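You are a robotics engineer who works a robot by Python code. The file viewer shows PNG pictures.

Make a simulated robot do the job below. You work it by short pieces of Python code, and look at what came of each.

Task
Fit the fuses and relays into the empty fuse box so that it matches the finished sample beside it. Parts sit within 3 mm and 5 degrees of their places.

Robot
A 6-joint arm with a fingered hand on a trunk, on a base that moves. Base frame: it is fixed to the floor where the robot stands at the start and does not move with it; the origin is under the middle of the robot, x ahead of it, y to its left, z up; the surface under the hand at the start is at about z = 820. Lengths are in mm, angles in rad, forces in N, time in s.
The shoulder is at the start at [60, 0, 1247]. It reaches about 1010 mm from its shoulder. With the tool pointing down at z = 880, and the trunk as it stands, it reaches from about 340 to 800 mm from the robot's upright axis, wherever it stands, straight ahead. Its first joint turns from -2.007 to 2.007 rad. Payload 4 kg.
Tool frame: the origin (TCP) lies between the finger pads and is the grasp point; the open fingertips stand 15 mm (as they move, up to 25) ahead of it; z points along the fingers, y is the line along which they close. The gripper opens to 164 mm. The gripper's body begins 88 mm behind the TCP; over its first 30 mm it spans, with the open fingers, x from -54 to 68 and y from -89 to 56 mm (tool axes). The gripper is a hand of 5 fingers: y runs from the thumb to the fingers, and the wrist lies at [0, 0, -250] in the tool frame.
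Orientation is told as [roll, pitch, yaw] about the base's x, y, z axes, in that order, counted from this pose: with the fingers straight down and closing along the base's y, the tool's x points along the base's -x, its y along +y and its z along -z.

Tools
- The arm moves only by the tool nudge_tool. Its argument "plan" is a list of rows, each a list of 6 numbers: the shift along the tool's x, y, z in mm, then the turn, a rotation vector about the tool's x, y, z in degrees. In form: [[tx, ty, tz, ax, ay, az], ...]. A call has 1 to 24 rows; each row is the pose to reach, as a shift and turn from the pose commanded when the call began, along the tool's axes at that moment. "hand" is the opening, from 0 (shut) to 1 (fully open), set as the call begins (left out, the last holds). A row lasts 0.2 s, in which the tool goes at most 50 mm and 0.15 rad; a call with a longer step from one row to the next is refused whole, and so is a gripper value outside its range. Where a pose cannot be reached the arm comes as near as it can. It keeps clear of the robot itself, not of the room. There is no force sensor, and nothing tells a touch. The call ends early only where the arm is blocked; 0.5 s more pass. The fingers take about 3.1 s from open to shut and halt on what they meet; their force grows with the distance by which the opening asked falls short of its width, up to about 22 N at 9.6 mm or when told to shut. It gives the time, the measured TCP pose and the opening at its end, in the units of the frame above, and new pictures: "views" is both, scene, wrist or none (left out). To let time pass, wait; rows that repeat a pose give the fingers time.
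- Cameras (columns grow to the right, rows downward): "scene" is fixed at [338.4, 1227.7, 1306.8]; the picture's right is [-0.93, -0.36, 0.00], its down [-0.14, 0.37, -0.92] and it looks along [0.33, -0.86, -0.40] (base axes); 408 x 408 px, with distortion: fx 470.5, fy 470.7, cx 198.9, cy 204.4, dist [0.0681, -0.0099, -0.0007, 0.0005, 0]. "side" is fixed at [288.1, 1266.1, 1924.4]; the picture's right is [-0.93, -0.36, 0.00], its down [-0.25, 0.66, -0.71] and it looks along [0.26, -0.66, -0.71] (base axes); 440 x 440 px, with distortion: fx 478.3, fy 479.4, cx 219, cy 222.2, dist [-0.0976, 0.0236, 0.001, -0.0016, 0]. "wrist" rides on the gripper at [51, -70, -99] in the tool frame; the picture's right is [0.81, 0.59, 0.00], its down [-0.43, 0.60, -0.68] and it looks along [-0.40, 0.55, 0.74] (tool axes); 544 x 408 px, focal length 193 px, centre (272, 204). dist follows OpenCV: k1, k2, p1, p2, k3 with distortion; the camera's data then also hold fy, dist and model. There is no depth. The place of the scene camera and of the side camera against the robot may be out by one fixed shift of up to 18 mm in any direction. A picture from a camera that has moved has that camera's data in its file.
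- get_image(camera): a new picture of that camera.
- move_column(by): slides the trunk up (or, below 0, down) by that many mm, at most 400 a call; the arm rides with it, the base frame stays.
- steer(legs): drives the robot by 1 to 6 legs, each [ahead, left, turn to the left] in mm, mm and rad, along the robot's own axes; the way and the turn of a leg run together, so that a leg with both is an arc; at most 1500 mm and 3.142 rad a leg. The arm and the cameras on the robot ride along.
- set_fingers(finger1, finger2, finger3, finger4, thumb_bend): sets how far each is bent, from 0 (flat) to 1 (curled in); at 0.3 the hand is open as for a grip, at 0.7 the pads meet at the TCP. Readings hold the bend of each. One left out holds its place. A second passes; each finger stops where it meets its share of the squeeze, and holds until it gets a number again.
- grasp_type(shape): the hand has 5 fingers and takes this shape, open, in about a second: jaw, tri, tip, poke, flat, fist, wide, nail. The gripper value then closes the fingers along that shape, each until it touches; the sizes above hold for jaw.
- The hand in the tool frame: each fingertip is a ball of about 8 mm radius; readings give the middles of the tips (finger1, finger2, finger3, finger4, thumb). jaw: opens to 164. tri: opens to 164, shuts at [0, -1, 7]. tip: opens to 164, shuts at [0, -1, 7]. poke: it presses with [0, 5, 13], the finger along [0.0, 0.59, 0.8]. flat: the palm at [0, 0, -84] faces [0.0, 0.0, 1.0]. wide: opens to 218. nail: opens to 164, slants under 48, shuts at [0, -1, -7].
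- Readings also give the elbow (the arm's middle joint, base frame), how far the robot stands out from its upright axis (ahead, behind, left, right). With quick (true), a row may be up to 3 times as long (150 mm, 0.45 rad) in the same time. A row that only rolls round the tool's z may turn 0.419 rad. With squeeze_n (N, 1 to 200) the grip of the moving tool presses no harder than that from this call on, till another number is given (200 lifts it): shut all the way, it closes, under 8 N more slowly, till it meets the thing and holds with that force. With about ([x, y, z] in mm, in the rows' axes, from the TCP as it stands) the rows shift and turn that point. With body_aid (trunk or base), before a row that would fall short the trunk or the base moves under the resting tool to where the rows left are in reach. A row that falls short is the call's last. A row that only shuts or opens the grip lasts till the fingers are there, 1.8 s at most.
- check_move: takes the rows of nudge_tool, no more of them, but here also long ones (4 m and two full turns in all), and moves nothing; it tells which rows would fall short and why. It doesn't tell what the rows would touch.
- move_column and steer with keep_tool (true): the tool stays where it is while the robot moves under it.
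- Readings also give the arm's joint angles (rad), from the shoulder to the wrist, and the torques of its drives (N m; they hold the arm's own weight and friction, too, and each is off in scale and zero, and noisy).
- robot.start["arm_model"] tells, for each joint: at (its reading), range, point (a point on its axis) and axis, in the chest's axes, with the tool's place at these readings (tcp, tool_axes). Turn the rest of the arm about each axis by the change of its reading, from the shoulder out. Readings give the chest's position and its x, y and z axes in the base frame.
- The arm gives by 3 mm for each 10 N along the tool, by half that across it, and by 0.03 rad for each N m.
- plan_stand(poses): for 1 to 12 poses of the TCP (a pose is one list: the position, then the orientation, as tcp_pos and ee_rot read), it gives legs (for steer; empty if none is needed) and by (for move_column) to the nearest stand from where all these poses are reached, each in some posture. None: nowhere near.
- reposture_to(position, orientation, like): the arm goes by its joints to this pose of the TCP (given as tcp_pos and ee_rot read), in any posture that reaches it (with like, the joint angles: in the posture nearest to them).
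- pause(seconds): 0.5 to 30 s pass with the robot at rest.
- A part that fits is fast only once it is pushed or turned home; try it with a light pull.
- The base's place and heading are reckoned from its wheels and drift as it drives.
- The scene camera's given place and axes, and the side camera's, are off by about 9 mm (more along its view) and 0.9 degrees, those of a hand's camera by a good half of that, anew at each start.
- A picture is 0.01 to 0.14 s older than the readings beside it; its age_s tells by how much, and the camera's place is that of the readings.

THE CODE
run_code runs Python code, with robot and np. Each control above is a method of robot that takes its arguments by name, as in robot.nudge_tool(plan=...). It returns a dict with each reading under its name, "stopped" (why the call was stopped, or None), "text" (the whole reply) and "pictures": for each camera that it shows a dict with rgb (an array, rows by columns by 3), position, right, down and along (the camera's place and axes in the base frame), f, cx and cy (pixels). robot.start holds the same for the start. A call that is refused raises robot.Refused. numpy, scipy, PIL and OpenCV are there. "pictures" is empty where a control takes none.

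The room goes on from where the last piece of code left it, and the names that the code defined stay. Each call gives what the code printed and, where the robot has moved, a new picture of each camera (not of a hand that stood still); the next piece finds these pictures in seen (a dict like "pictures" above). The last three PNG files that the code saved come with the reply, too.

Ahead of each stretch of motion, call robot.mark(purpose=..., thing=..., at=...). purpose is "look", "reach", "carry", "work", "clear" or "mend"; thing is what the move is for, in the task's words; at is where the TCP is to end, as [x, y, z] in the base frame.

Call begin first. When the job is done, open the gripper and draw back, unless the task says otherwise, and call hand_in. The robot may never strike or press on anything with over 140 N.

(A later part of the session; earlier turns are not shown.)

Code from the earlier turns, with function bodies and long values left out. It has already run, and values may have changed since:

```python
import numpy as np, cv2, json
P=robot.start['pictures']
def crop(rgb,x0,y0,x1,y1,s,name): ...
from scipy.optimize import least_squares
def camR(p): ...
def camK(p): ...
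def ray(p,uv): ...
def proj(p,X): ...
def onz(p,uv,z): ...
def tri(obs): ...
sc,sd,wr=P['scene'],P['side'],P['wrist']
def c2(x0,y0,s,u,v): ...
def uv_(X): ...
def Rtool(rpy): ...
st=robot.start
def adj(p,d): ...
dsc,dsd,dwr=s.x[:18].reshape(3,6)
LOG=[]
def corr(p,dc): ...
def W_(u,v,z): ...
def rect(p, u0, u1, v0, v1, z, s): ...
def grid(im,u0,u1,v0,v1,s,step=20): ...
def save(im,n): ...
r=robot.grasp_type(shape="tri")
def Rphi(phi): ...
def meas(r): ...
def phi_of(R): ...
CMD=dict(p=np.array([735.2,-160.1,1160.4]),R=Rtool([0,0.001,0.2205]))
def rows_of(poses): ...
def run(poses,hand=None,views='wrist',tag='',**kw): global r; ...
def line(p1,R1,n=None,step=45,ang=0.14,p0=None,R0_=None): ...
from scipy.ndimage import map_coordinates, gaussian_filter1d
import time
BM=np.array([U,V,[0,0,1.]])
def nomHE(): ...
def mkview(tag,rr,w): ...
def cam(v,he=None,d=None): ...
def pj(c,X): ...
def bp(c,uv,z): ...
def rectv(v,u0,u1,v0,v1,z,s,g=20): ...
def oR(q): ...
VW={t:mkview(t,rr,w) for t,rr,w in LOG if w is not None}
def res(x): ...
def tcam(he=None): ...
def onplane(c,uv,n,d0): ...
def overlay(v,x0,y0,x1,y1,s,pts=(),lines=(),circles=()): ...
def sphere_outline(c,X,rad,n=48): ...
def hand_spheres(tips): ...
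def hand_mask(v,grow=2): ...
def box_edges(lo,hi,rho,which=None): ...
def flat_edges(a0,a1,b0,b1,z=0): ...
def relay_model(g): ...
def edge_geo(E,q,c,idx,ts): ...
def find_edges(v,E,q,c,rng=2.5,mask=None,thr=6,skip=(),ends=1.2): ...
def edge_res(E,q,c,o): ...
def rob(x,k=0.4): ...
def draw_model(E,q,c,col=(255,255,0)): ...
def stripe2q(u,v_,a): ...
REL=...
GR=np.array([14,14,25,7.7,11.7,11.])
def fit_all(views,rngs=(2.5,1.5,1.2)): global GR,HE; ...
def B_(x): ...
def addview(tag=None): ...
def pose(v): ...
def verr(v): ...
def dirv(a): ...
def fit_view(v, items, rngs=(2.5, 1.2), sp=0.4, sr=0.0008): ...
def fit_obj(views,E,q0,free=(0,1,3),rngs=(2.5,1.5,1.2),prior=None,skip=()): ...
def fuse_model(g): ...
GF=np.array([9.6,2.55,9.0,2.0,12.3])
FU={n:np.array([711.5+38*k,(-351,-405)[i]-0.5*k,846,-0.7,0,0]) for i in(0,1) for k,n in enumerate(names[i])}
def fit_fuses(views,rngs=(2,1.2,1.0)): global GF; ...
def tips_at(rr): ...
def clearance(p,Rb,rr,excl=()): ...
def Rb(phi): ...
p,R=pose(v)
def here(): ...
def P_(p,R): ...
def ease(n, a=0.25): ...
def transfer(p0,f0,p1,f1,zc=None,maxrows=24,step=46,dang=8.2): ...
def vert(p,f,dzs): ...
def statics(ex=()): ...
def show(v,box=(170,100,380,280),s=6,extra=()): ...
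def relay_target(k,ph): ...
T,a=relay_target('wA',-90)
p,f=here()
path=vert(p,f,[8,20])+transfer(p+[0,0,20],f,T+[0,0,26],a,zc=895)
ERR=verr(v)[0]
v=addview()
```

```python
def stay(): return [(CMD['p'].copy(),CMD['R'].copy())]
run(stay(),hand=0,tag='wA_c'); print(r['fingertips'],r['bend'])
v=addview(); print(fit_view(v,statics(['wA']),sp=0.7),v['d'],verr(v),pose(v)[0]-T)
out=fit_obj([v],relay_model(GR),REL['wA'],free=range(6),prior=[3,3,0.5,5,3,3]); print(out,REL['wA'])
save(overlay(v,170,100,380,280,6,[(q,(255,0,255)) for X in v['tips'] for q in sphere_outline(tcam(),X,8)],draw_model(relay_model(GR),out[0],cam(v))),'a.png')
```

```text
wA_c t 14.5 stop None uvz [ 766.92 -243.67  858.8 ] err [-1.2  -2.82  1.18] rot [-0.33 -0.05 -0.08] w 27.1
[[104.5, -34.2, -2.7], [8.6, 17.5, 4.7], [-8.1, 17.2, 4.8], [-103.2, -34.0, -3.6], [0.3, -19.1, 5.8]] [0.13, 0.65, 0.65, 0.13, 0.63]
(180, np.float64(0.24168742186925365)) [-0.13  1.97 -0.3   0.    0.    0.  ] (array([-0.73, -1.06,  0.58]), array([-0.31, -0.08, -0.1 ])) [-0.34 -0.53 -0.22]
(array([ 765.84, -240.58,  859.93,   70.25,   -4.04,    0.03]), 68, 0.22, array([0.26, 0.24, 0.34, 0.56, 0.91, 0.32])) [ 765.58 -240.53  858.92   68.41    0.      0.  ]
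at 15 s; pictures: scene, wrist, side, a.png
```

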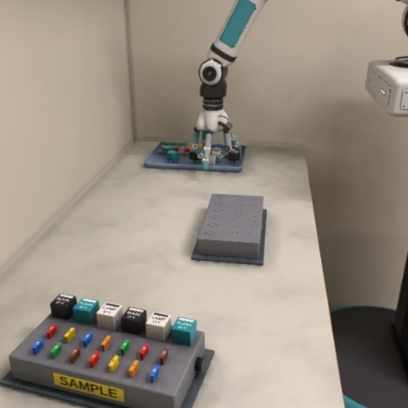

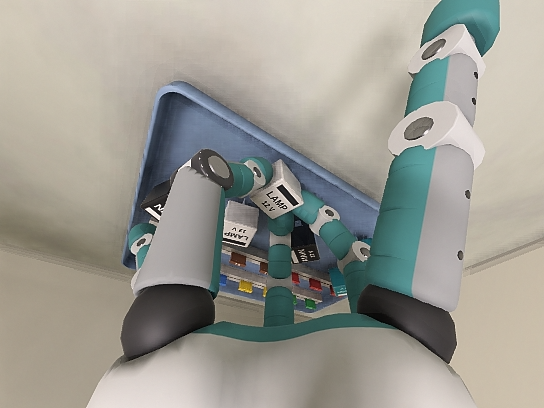

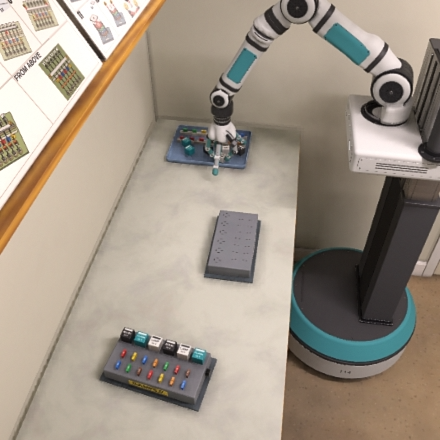

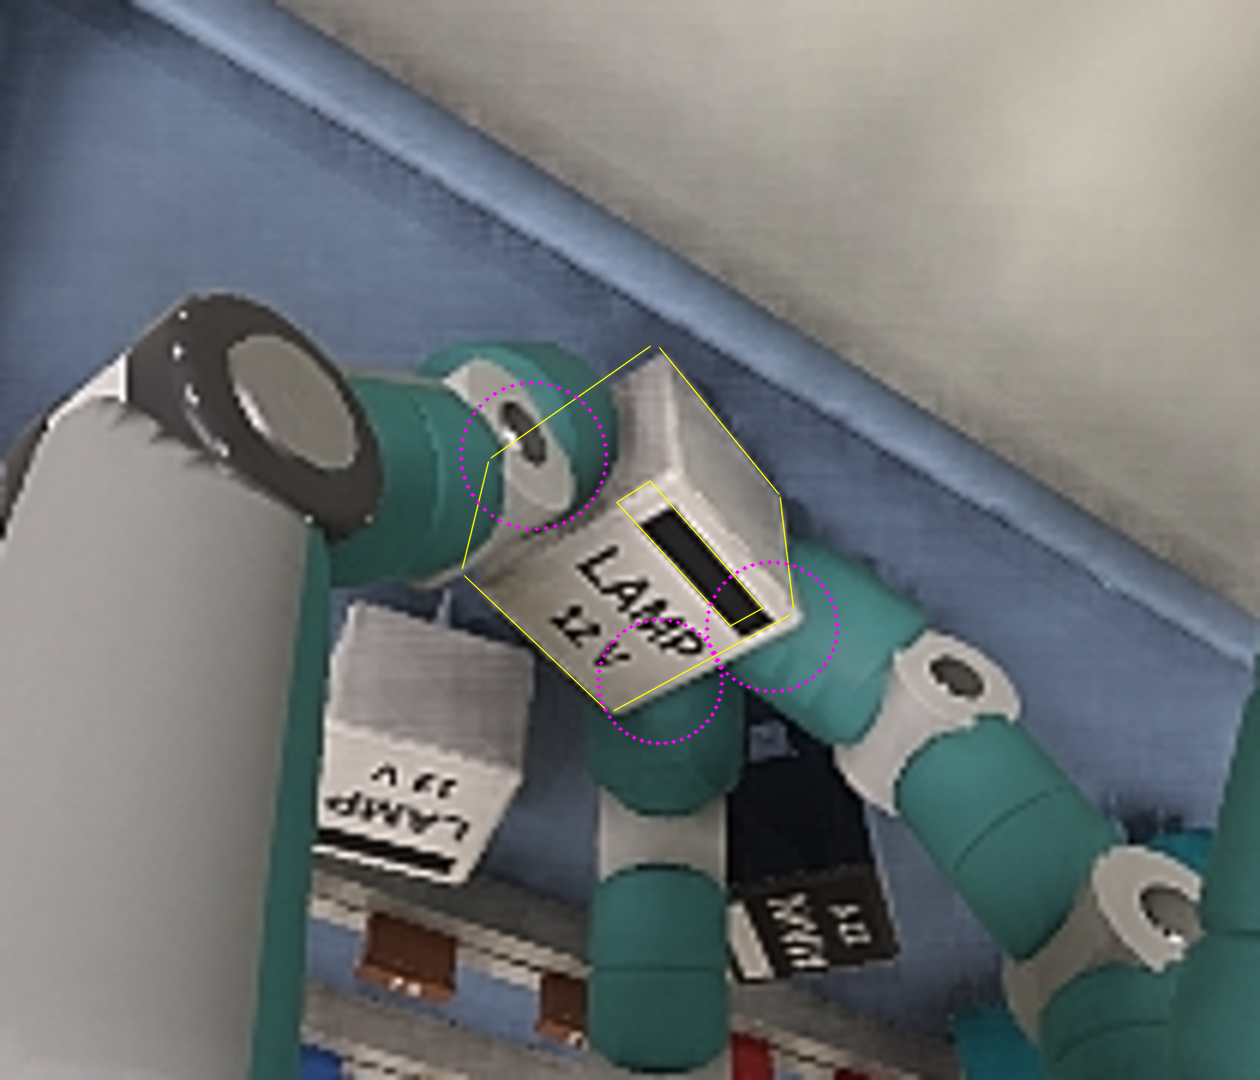

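```python
def score(v,E,q,skip=()):
    o=find_edges(v,E,q,cam(v),1.2,v['mask'],skip=skip)
    if o is None: return 0
    e=edge_res(E,q,cam(v),o)/o['w']; return float((o['w']*np.exp(-0.5*(e/0.3)**2)).sum())
def fit_search(v,E,q0,prior,spread,n=8,rngs=(4,2.5,1.5,1.0),seed=0,skip=()):
    rg=np.random.default_rng(seed); best=None
    for i in range(n):
        q=np.array(q0,float)+(rg.normal(size=6)*spread if i else 0)
        try:
            for rng in rngs:
                c=cam(v); o=find_edges(v,E,q,c,rng,v['mask'],skip=skip)
                f=lambda x:np.r_[rob(edge_res(E,x,c,o),max(0.4,rng/4))/0.45,(x-q0)/np.array(prior)]
                s=least_squares(f,q,x_scale='jac',max_nfev=8); q=s.x
        except Exception as e: continue
        sc_=score(v,E,q,skip)-0.25*np.sum(((q-q0)/np.array(prior))**2)
        if best is None or sc_>best[1]: best=(q,sc_,len(s.fun),np.sqrt(np.diag(np.linalg.pinv(s.jac.T@s.jac))))
    return best
t0=time.time(); out=fit_search(v,relay_model(GR),REL['wA'],[4,4,2,6,5,5],[1.5,1.5,1,2,2,2]); print(out,time.time()-t0)
def inhand(v,q):
    p,R=pose(v); return R.T@(q[:3]-p),R.T@oR(q)
print(inhand(v,out[0]))
save(overlay(v,220,130,330,250,10,[],draw_model(relay_model(GR),out[0],cam(v))),'a.png')
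```

```text
(array([ 765.52, -240.07,  860.73,   70.2 ,   -4.13,    0.22]), np.float64(51.74834512106934), 68, array([0.27, 0.28, 0.4 , 0.54, 0.89, 0.31])) 1.13148832321167
(array([ 1.  , -2.4 , -2.55]), array([[ 1.  , -0.03, -0.  ],
       [-0.03, -1.  , -0.07],
       [-0.  ,  0.07, -1.  ]]))
at 15 s; pictures: a.png
```

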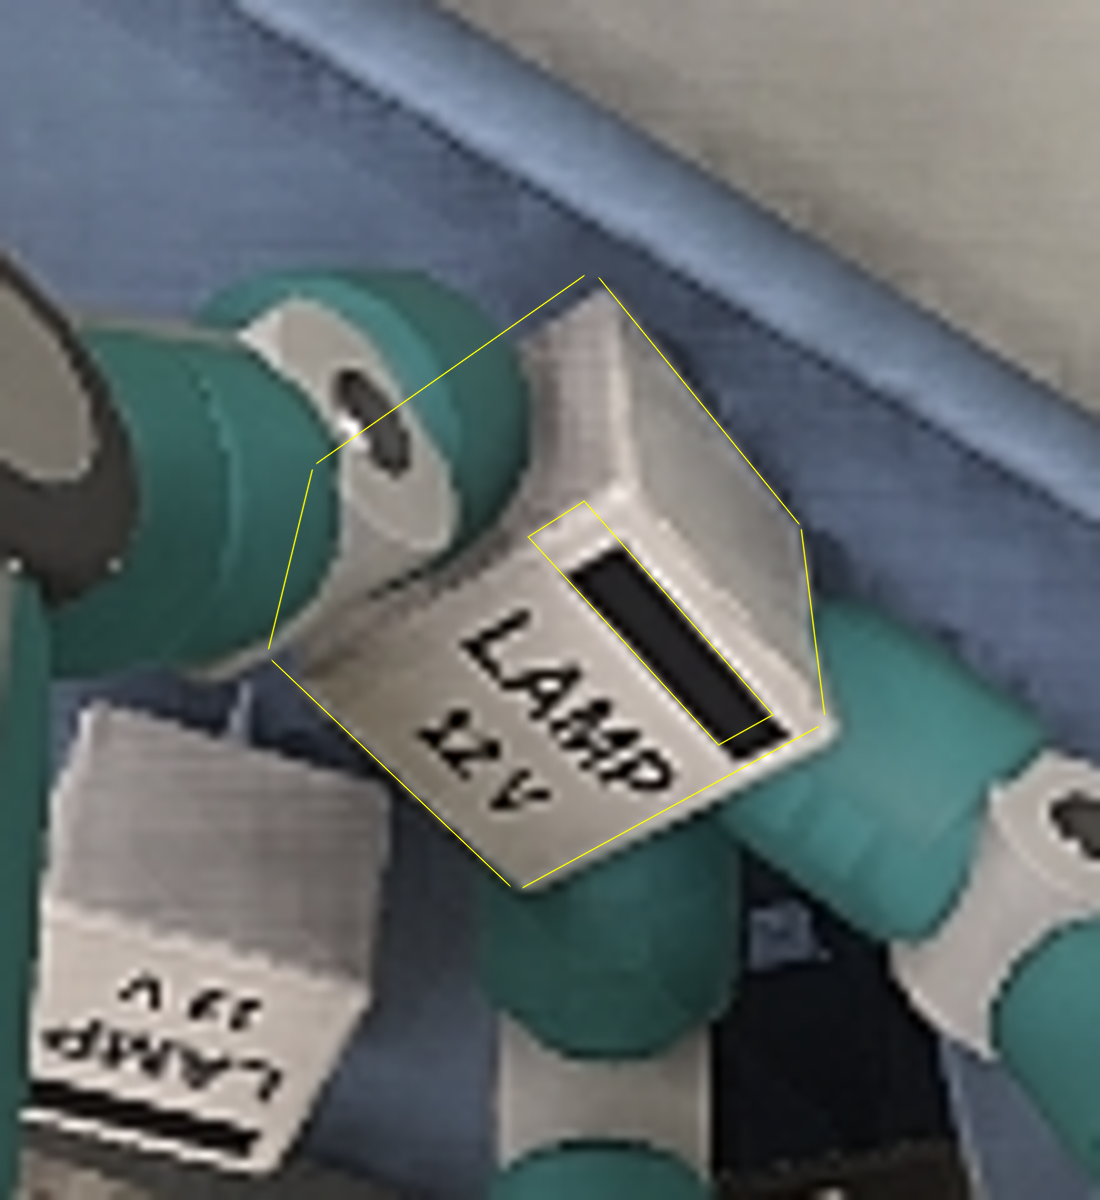

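```python
def samp(v,X,c=None):
    u=pj(cam(v) if c is None else c,X); g=v.setdefault('gray',v['img'].mean(2))
    return map_coordinates(g,[u[:,1],u[:,0]],order=1,mode='nearest'),u
ga,gb=np.meshgrid(np.arange(-11,12.6,0.6),np.arange(-12.3,12.4,0.6)); TOP=np.c_[ga.ravel(),gb.ravel(),0*ga.ravel()]
def hp(x): 
    x=x.reshape(ga.shape); y=cv2.GaussianBlur(x,(0,0),0.8)/ (cv2.GaussianBlur(x,(0,0),6)+15); y=y-y.mean(); return (y/(y.std()+1e-6)).ravel()
def top_tex(v,q): return hp(samp(v,TOP@oR(q).T+q[:3])[0].astype(np.float32))
def fit_relay_held(v,tex,q0,prior=(5,5,3,8,8,8),search=6):
    best=max(((top_tex(v,q0+[a,b,0,0,0,0])@tex,a,b) for a in np.arange(-search,search+.1,1) for b in np.arange(-search,search+.1,1)))
    q=q0+[best[1],best[2],0,0,0,0]; prior=np.array(prior,float)
    q=least_squares(lambda x:np.r_[(top_tex(v,x)-tex)/2,(x-q0)/prior],q,diff_step=None,x_scale='jac',max_nfev=30,jac=lambda x:njac(lambda y:np.r_[(top_tex(v,y)-tex)/2,(y-q0)/prior],x)).x
    E=relay_model(GR); c=cam(v)
    for rng in(3,2,1.2,1.0):
        o=find_edges(v,E,q,c,rng,v['mask'])
        f=lambda x:np.r_[rob(edge_res(E,x,c,o),max(.4,rng/4))/0.3,(top_tex(v,x)-tex)/1.5,(x-q0)/prior]
        s=least_squares(f,q,x_scale='jac',max_nfev=12,jac=lambda x:njac(f,x)); q=s.x
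    return q,float(top_tex(v,q)@tex/len(tex)),score(v,E,q),np.sqrt(np.diag(np.linalg.pinv(s.jac.T@s.jac)))
def njac(f,x,h=0.05):
    return np.array([(f(x+h*e)-f(x-h*e))/(2*h) for e in np.eye(len(x))]).T
TEX={'w':top_tex(VW['wA_g'],REL['wA'])}
t0=time.time(); out=fit_relay_held(v,TEX['w'],REL['wA']); print(out,time.time()-t0)
print(inhand(v,out[0]))
save(overlay(v,220,130,330,250,10,[],draw_model(relay_model(GR),out[0],cam(v))),'a.png')
```

```text
(array([ 768.25, -241.25,  860.53,   67.7 ,    1.55,    0.05]), 0.9931671619415283, 53.495999217036065, array([0.12, 0.15, 0.23, 0.25, 0.32, 0.15])) 3.6130211353302
(array([ 0.92,  0.56, -2.33]), array([[ 1.  ,  0.01, -0.  ],
       [ 0.01, -1.  ,  0.03],
       [-0.  , -0.03, -1.  ]]))
at 15 s; pictures: a.png
```

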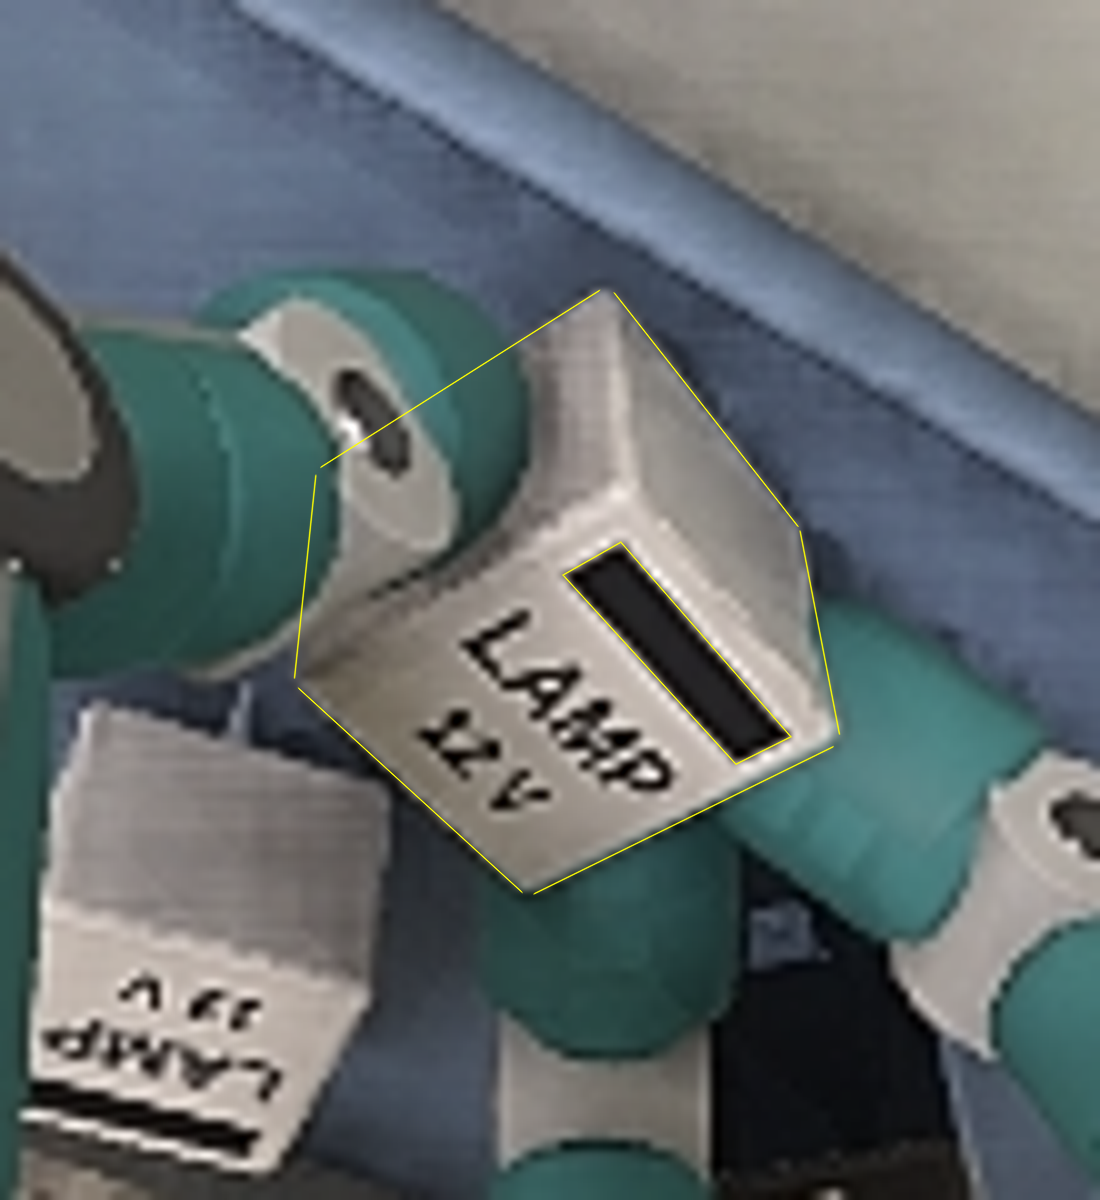

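```python
HELD=inhand(v,out[0]); 
a=grid(rect(adj(P['side'],dsd),590,745,40,300,864,5),590,745,40,300,5)
save(a,'a.png')
v0=mkview('start',st,wr); save(rectv(v0,590,745,40,300,864,5),'b.png')
save(rectv(VW['tri'],590,745,40,300,864,5),'c.png')
```

```text
at 15 s; pictures: a.png, b.png, c.png
```

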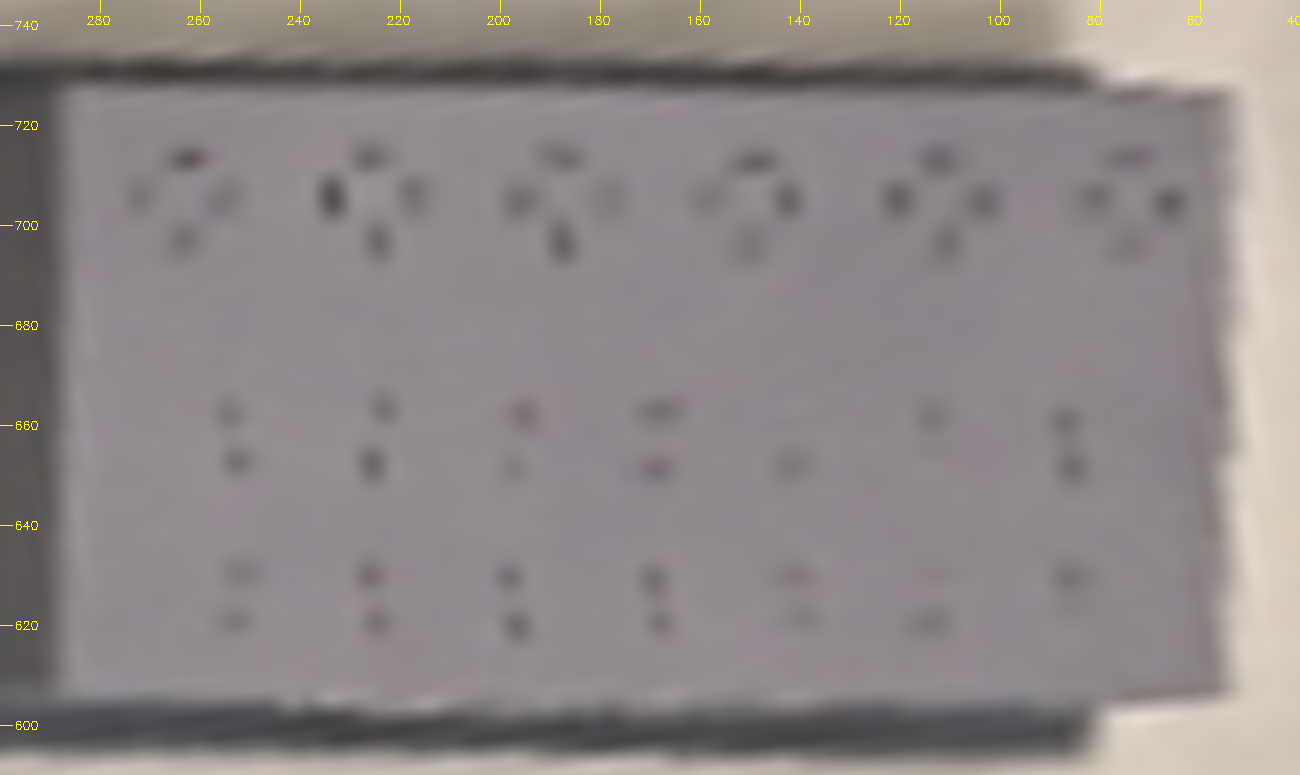

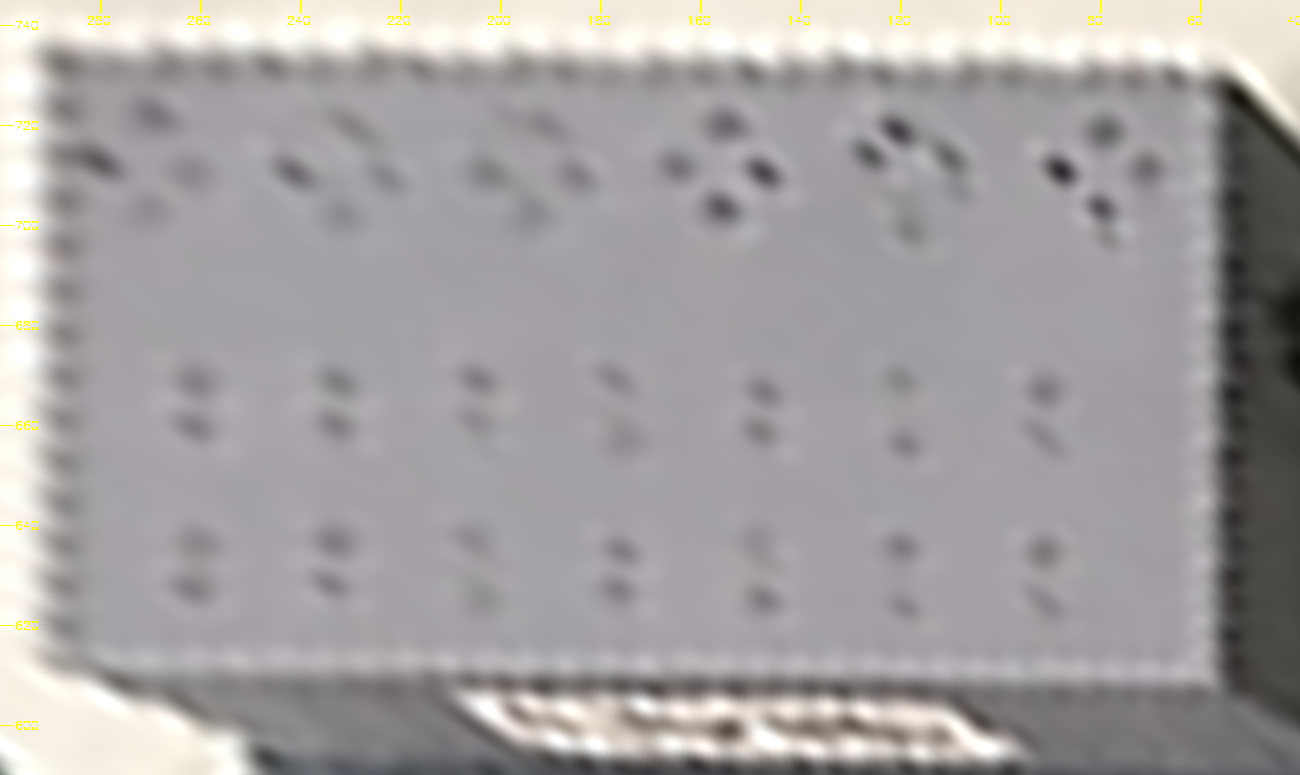

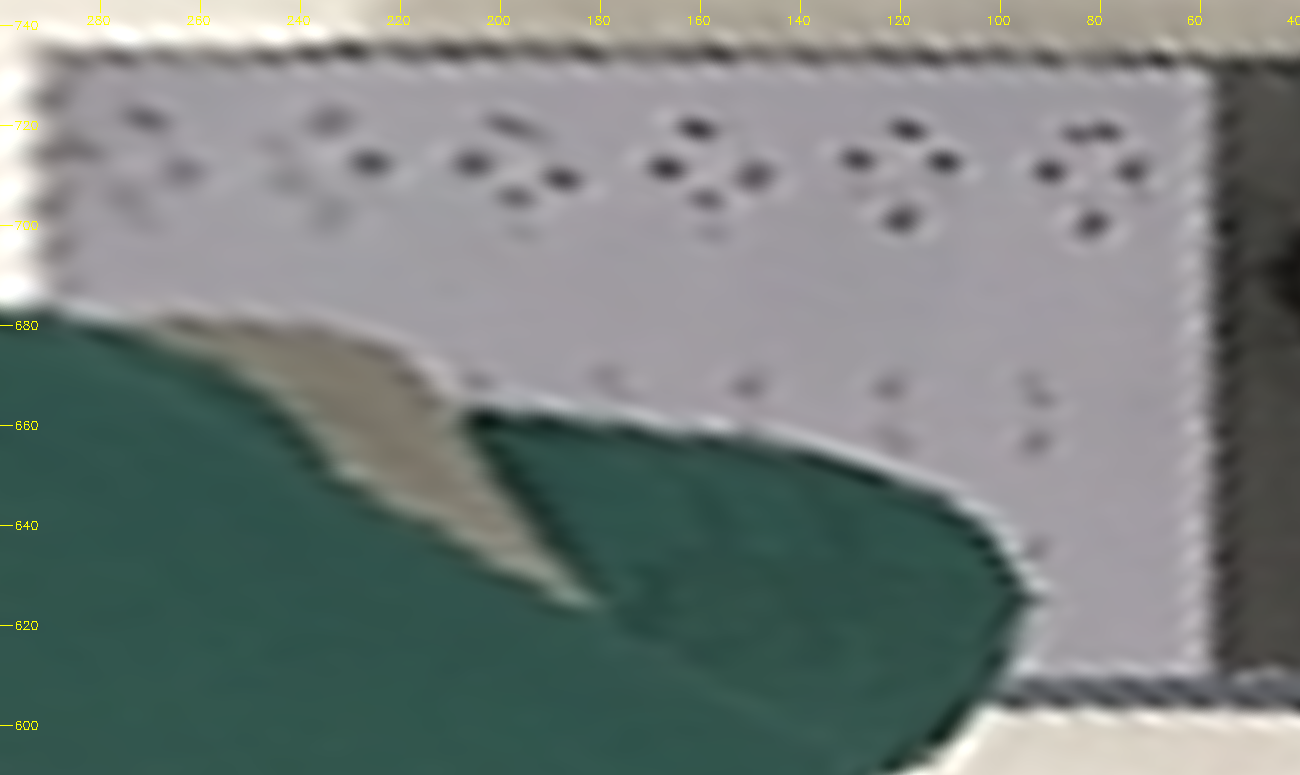

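```python
REL0=dict(REL); del REL['wA']
ERR=np.array([-0.8,-1.2,0.5]); p,f=here()
robot.mark(purpose="carry",thing="white relay",at=[float(x) for x in B_([709,192,890])])
p1=np.array([722,95,960.]); 
path=vert(p,f,[8,25])+transfer(p+[0,0,25],f,p1,-72,zc=960)
run(path,tag='wA_t1'); v=addview()
save(v['rgb'],'a.png')
run(transfer(p1,-72,[709,192,925],-90),tag='wA_t2'); v=addview()
crop(v['rgb'],100,60,440,330,4,'b.png'); print(r['fingertips'])
```

```text
wA_t1 t 18.2 stop None uvz [723.3  94.8 960.4] err [ 0.5 -1.4  0.9] rot [0.02 0.31 0.2 ] w 26.7
wA_t2 t 19.3 stop None uvz [707.78 192.23 926.8 ] err [-2.02 -0.97  2.3 ] rot [-0.06  0.4  -0.19] w 26.7
[[88.6, -29.2, 5.0], [13.3, 15.2, 6.1], [-13.7, 15.4, 5.9], [-89.0, -29.6, 5.5], [0.2, -21.4, 6.2]]
at 19 s; pictures: scene, wrist, side, a.png, b.png
```

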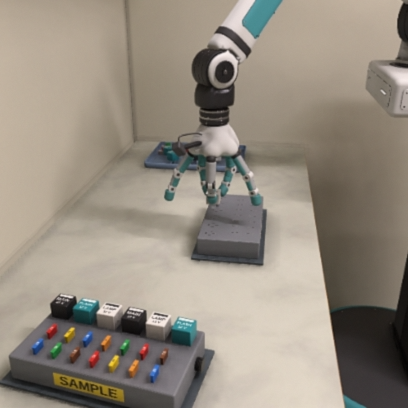

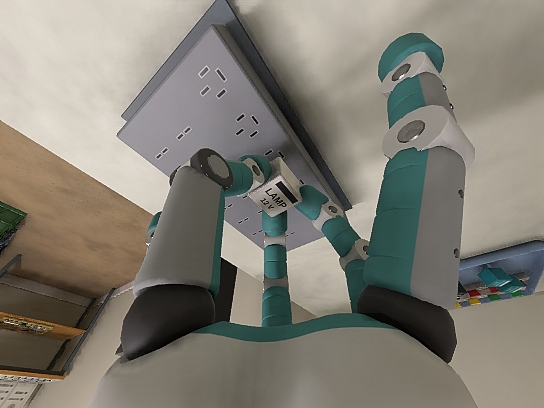

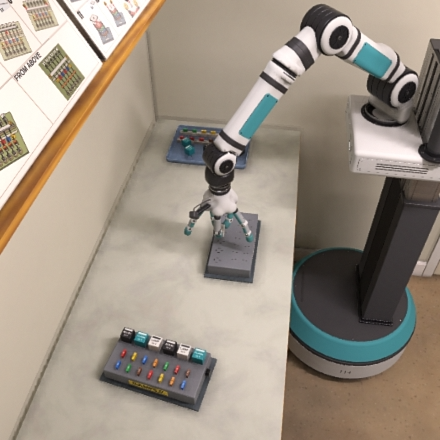

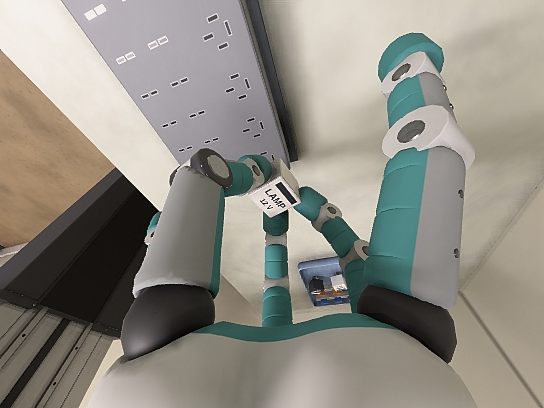

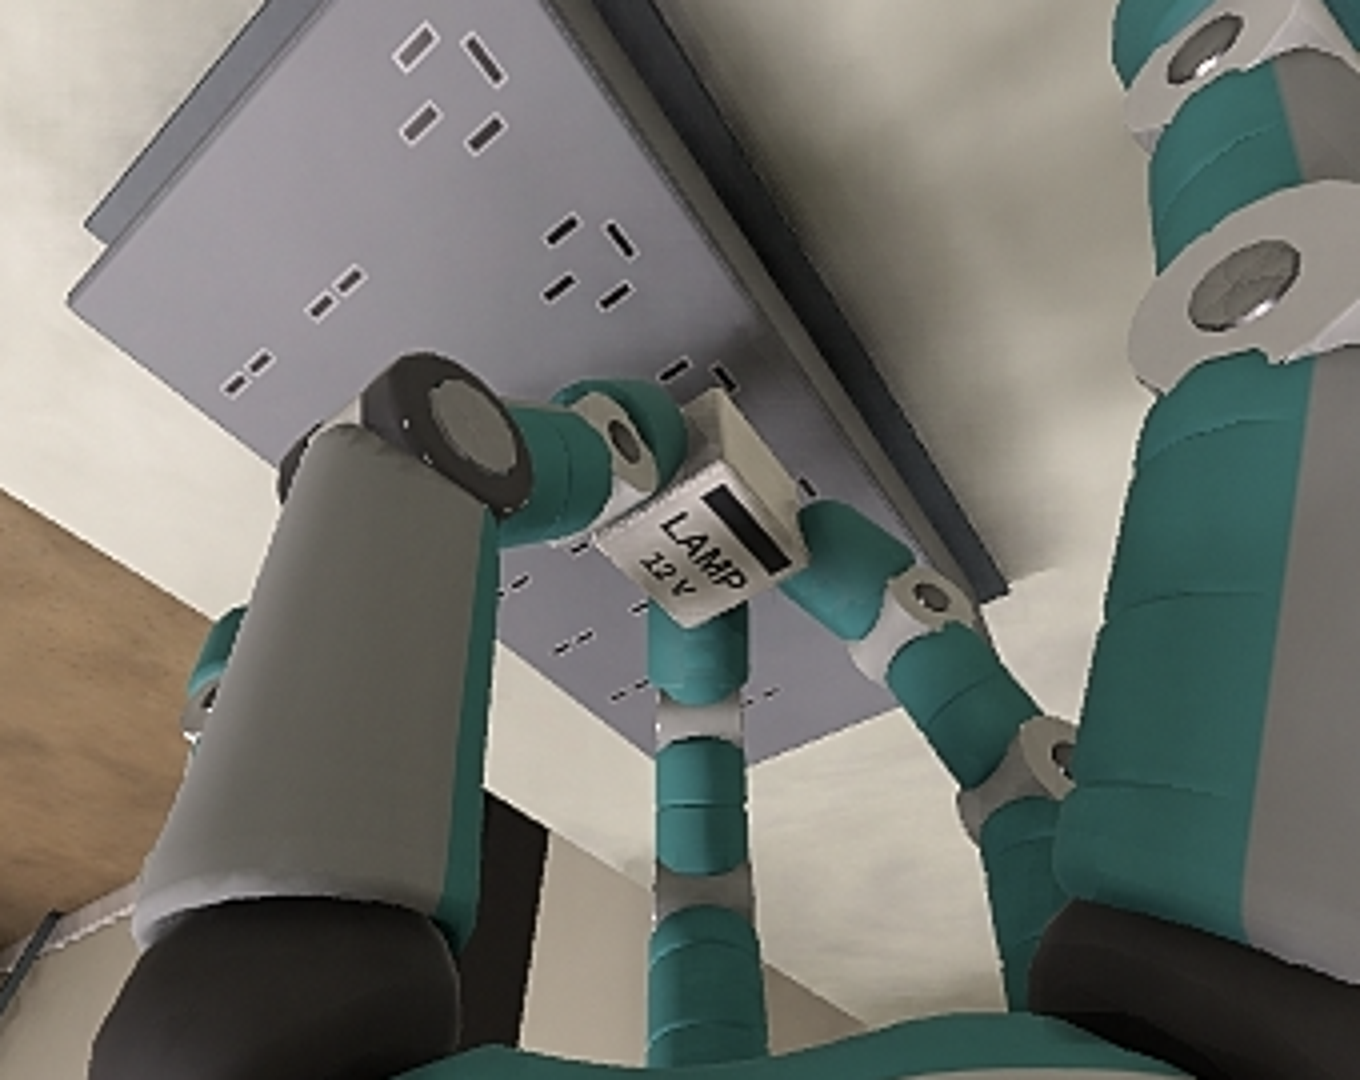

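```python
for t,rr,w in LOG[-5:]: print(t,rr['time'],rr['gripper_width'],rr['bend'],rr['fingertips'])
print(r['text'])
for z in(868,):
    save(np.vstack([rectv(VW[t],595,745,40,300,z,5) for t in('wA_t1','wA_t2')]),'a.png')
crop(VW['wA_t2']['rgb'],150,20,290,170,9,'b.png')
```

```text
wA_h 11.6 46.0 [0.0, 0.59, 0.59, 0.0, 0.59] [[110.8, -35.9, -9.3], [19.5, 24.6, 6.2], [-17.8, 24.9, 6.5], [-110.4, -36.0, -9.0], [-0.2, -30.3, 6.4]]
wA_g 13.0 46.0 [0.0, 0.59, 0.59, 0.0, 0.59] [[110.8, -35.9, -9.3], [19.5, 24.6, 6.2], [-17.8, 24.9, 6.5], [-110.4, -36.0, -9.0], [-0.2, -30.3, 6.4]]
wA_c 14.5 27.1 [0.13, 0.65, 0.65, 0.13, 0.63] [[104.5, -34.2, -2.7], [8.6, 17.5, 4.7], [-8.1, 17.2, 4.8], [-103.2, -34.0, -3.6], [0.3, -19.1, 5.8]]
wA_t1 18.2 26.7 [0.27, 0.65, 0.65, 0.27, 0.63] [[88.6, -29.2, 5.0], [12.3, 15.7, 6.6], [-11.1, 15.8, 6.0], [-89.0, -29.6, 5.5], [0.2, -21.4, 6.2]]
wA_t2 19.3 26.7 [0.27, 0.65, 0.65, 0.27, 0.63] [[88.6, -29.2, 5.0], [13.3, 15.2, 6.1], [-13.7, 15.4, 5.9], [-89.0, -29.6, 5.5], [0.2, -21.4, 6.2]]
time: 19.3
tcp_pos: [648.8, 342.0, 926.8]
ee_rot: [0.001, -0.007, -2.925]
gripper_width: 26.7
shape: tri
bend: [0.27, 0.65, 0.65, 0.27, 0.63]
fingertips: [[88.6, -29.2, 5.0], [13.3, 15.2, 6.1], [-13.7, 15.4, 5.9], [-89.0, -29.6, 5.5], [0.2, -21.4, 6.2]]
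joint angles: [-0.649, 0.822, 0.0, 1.611, 0.005, 0.712, 2.217]
joint torques: [1.05, -23.13, 0.27, -7.64, -0.01, -0.02, -0.05]
elbow: [461.5, 113.8, 1457.8]
joints allow a turn about the tool's z of: [0.698, -5.236]
trunk travel left (down, up): [-775.0, 215.0]
robot x, y, heading: [216.7, -113.4, 0.224]
stands out: [621.0, 342.0, 448.0, 312.0]
chest position: [219.8, -110.5, 1246.0]
chest axes: [[0.9761, 0.2173, -0.0016], [-0.2173, 0.9761, -0.0023], [0.001, 0.0026, 1.0]]
at 19 s; pictures: a.png, b.png
```

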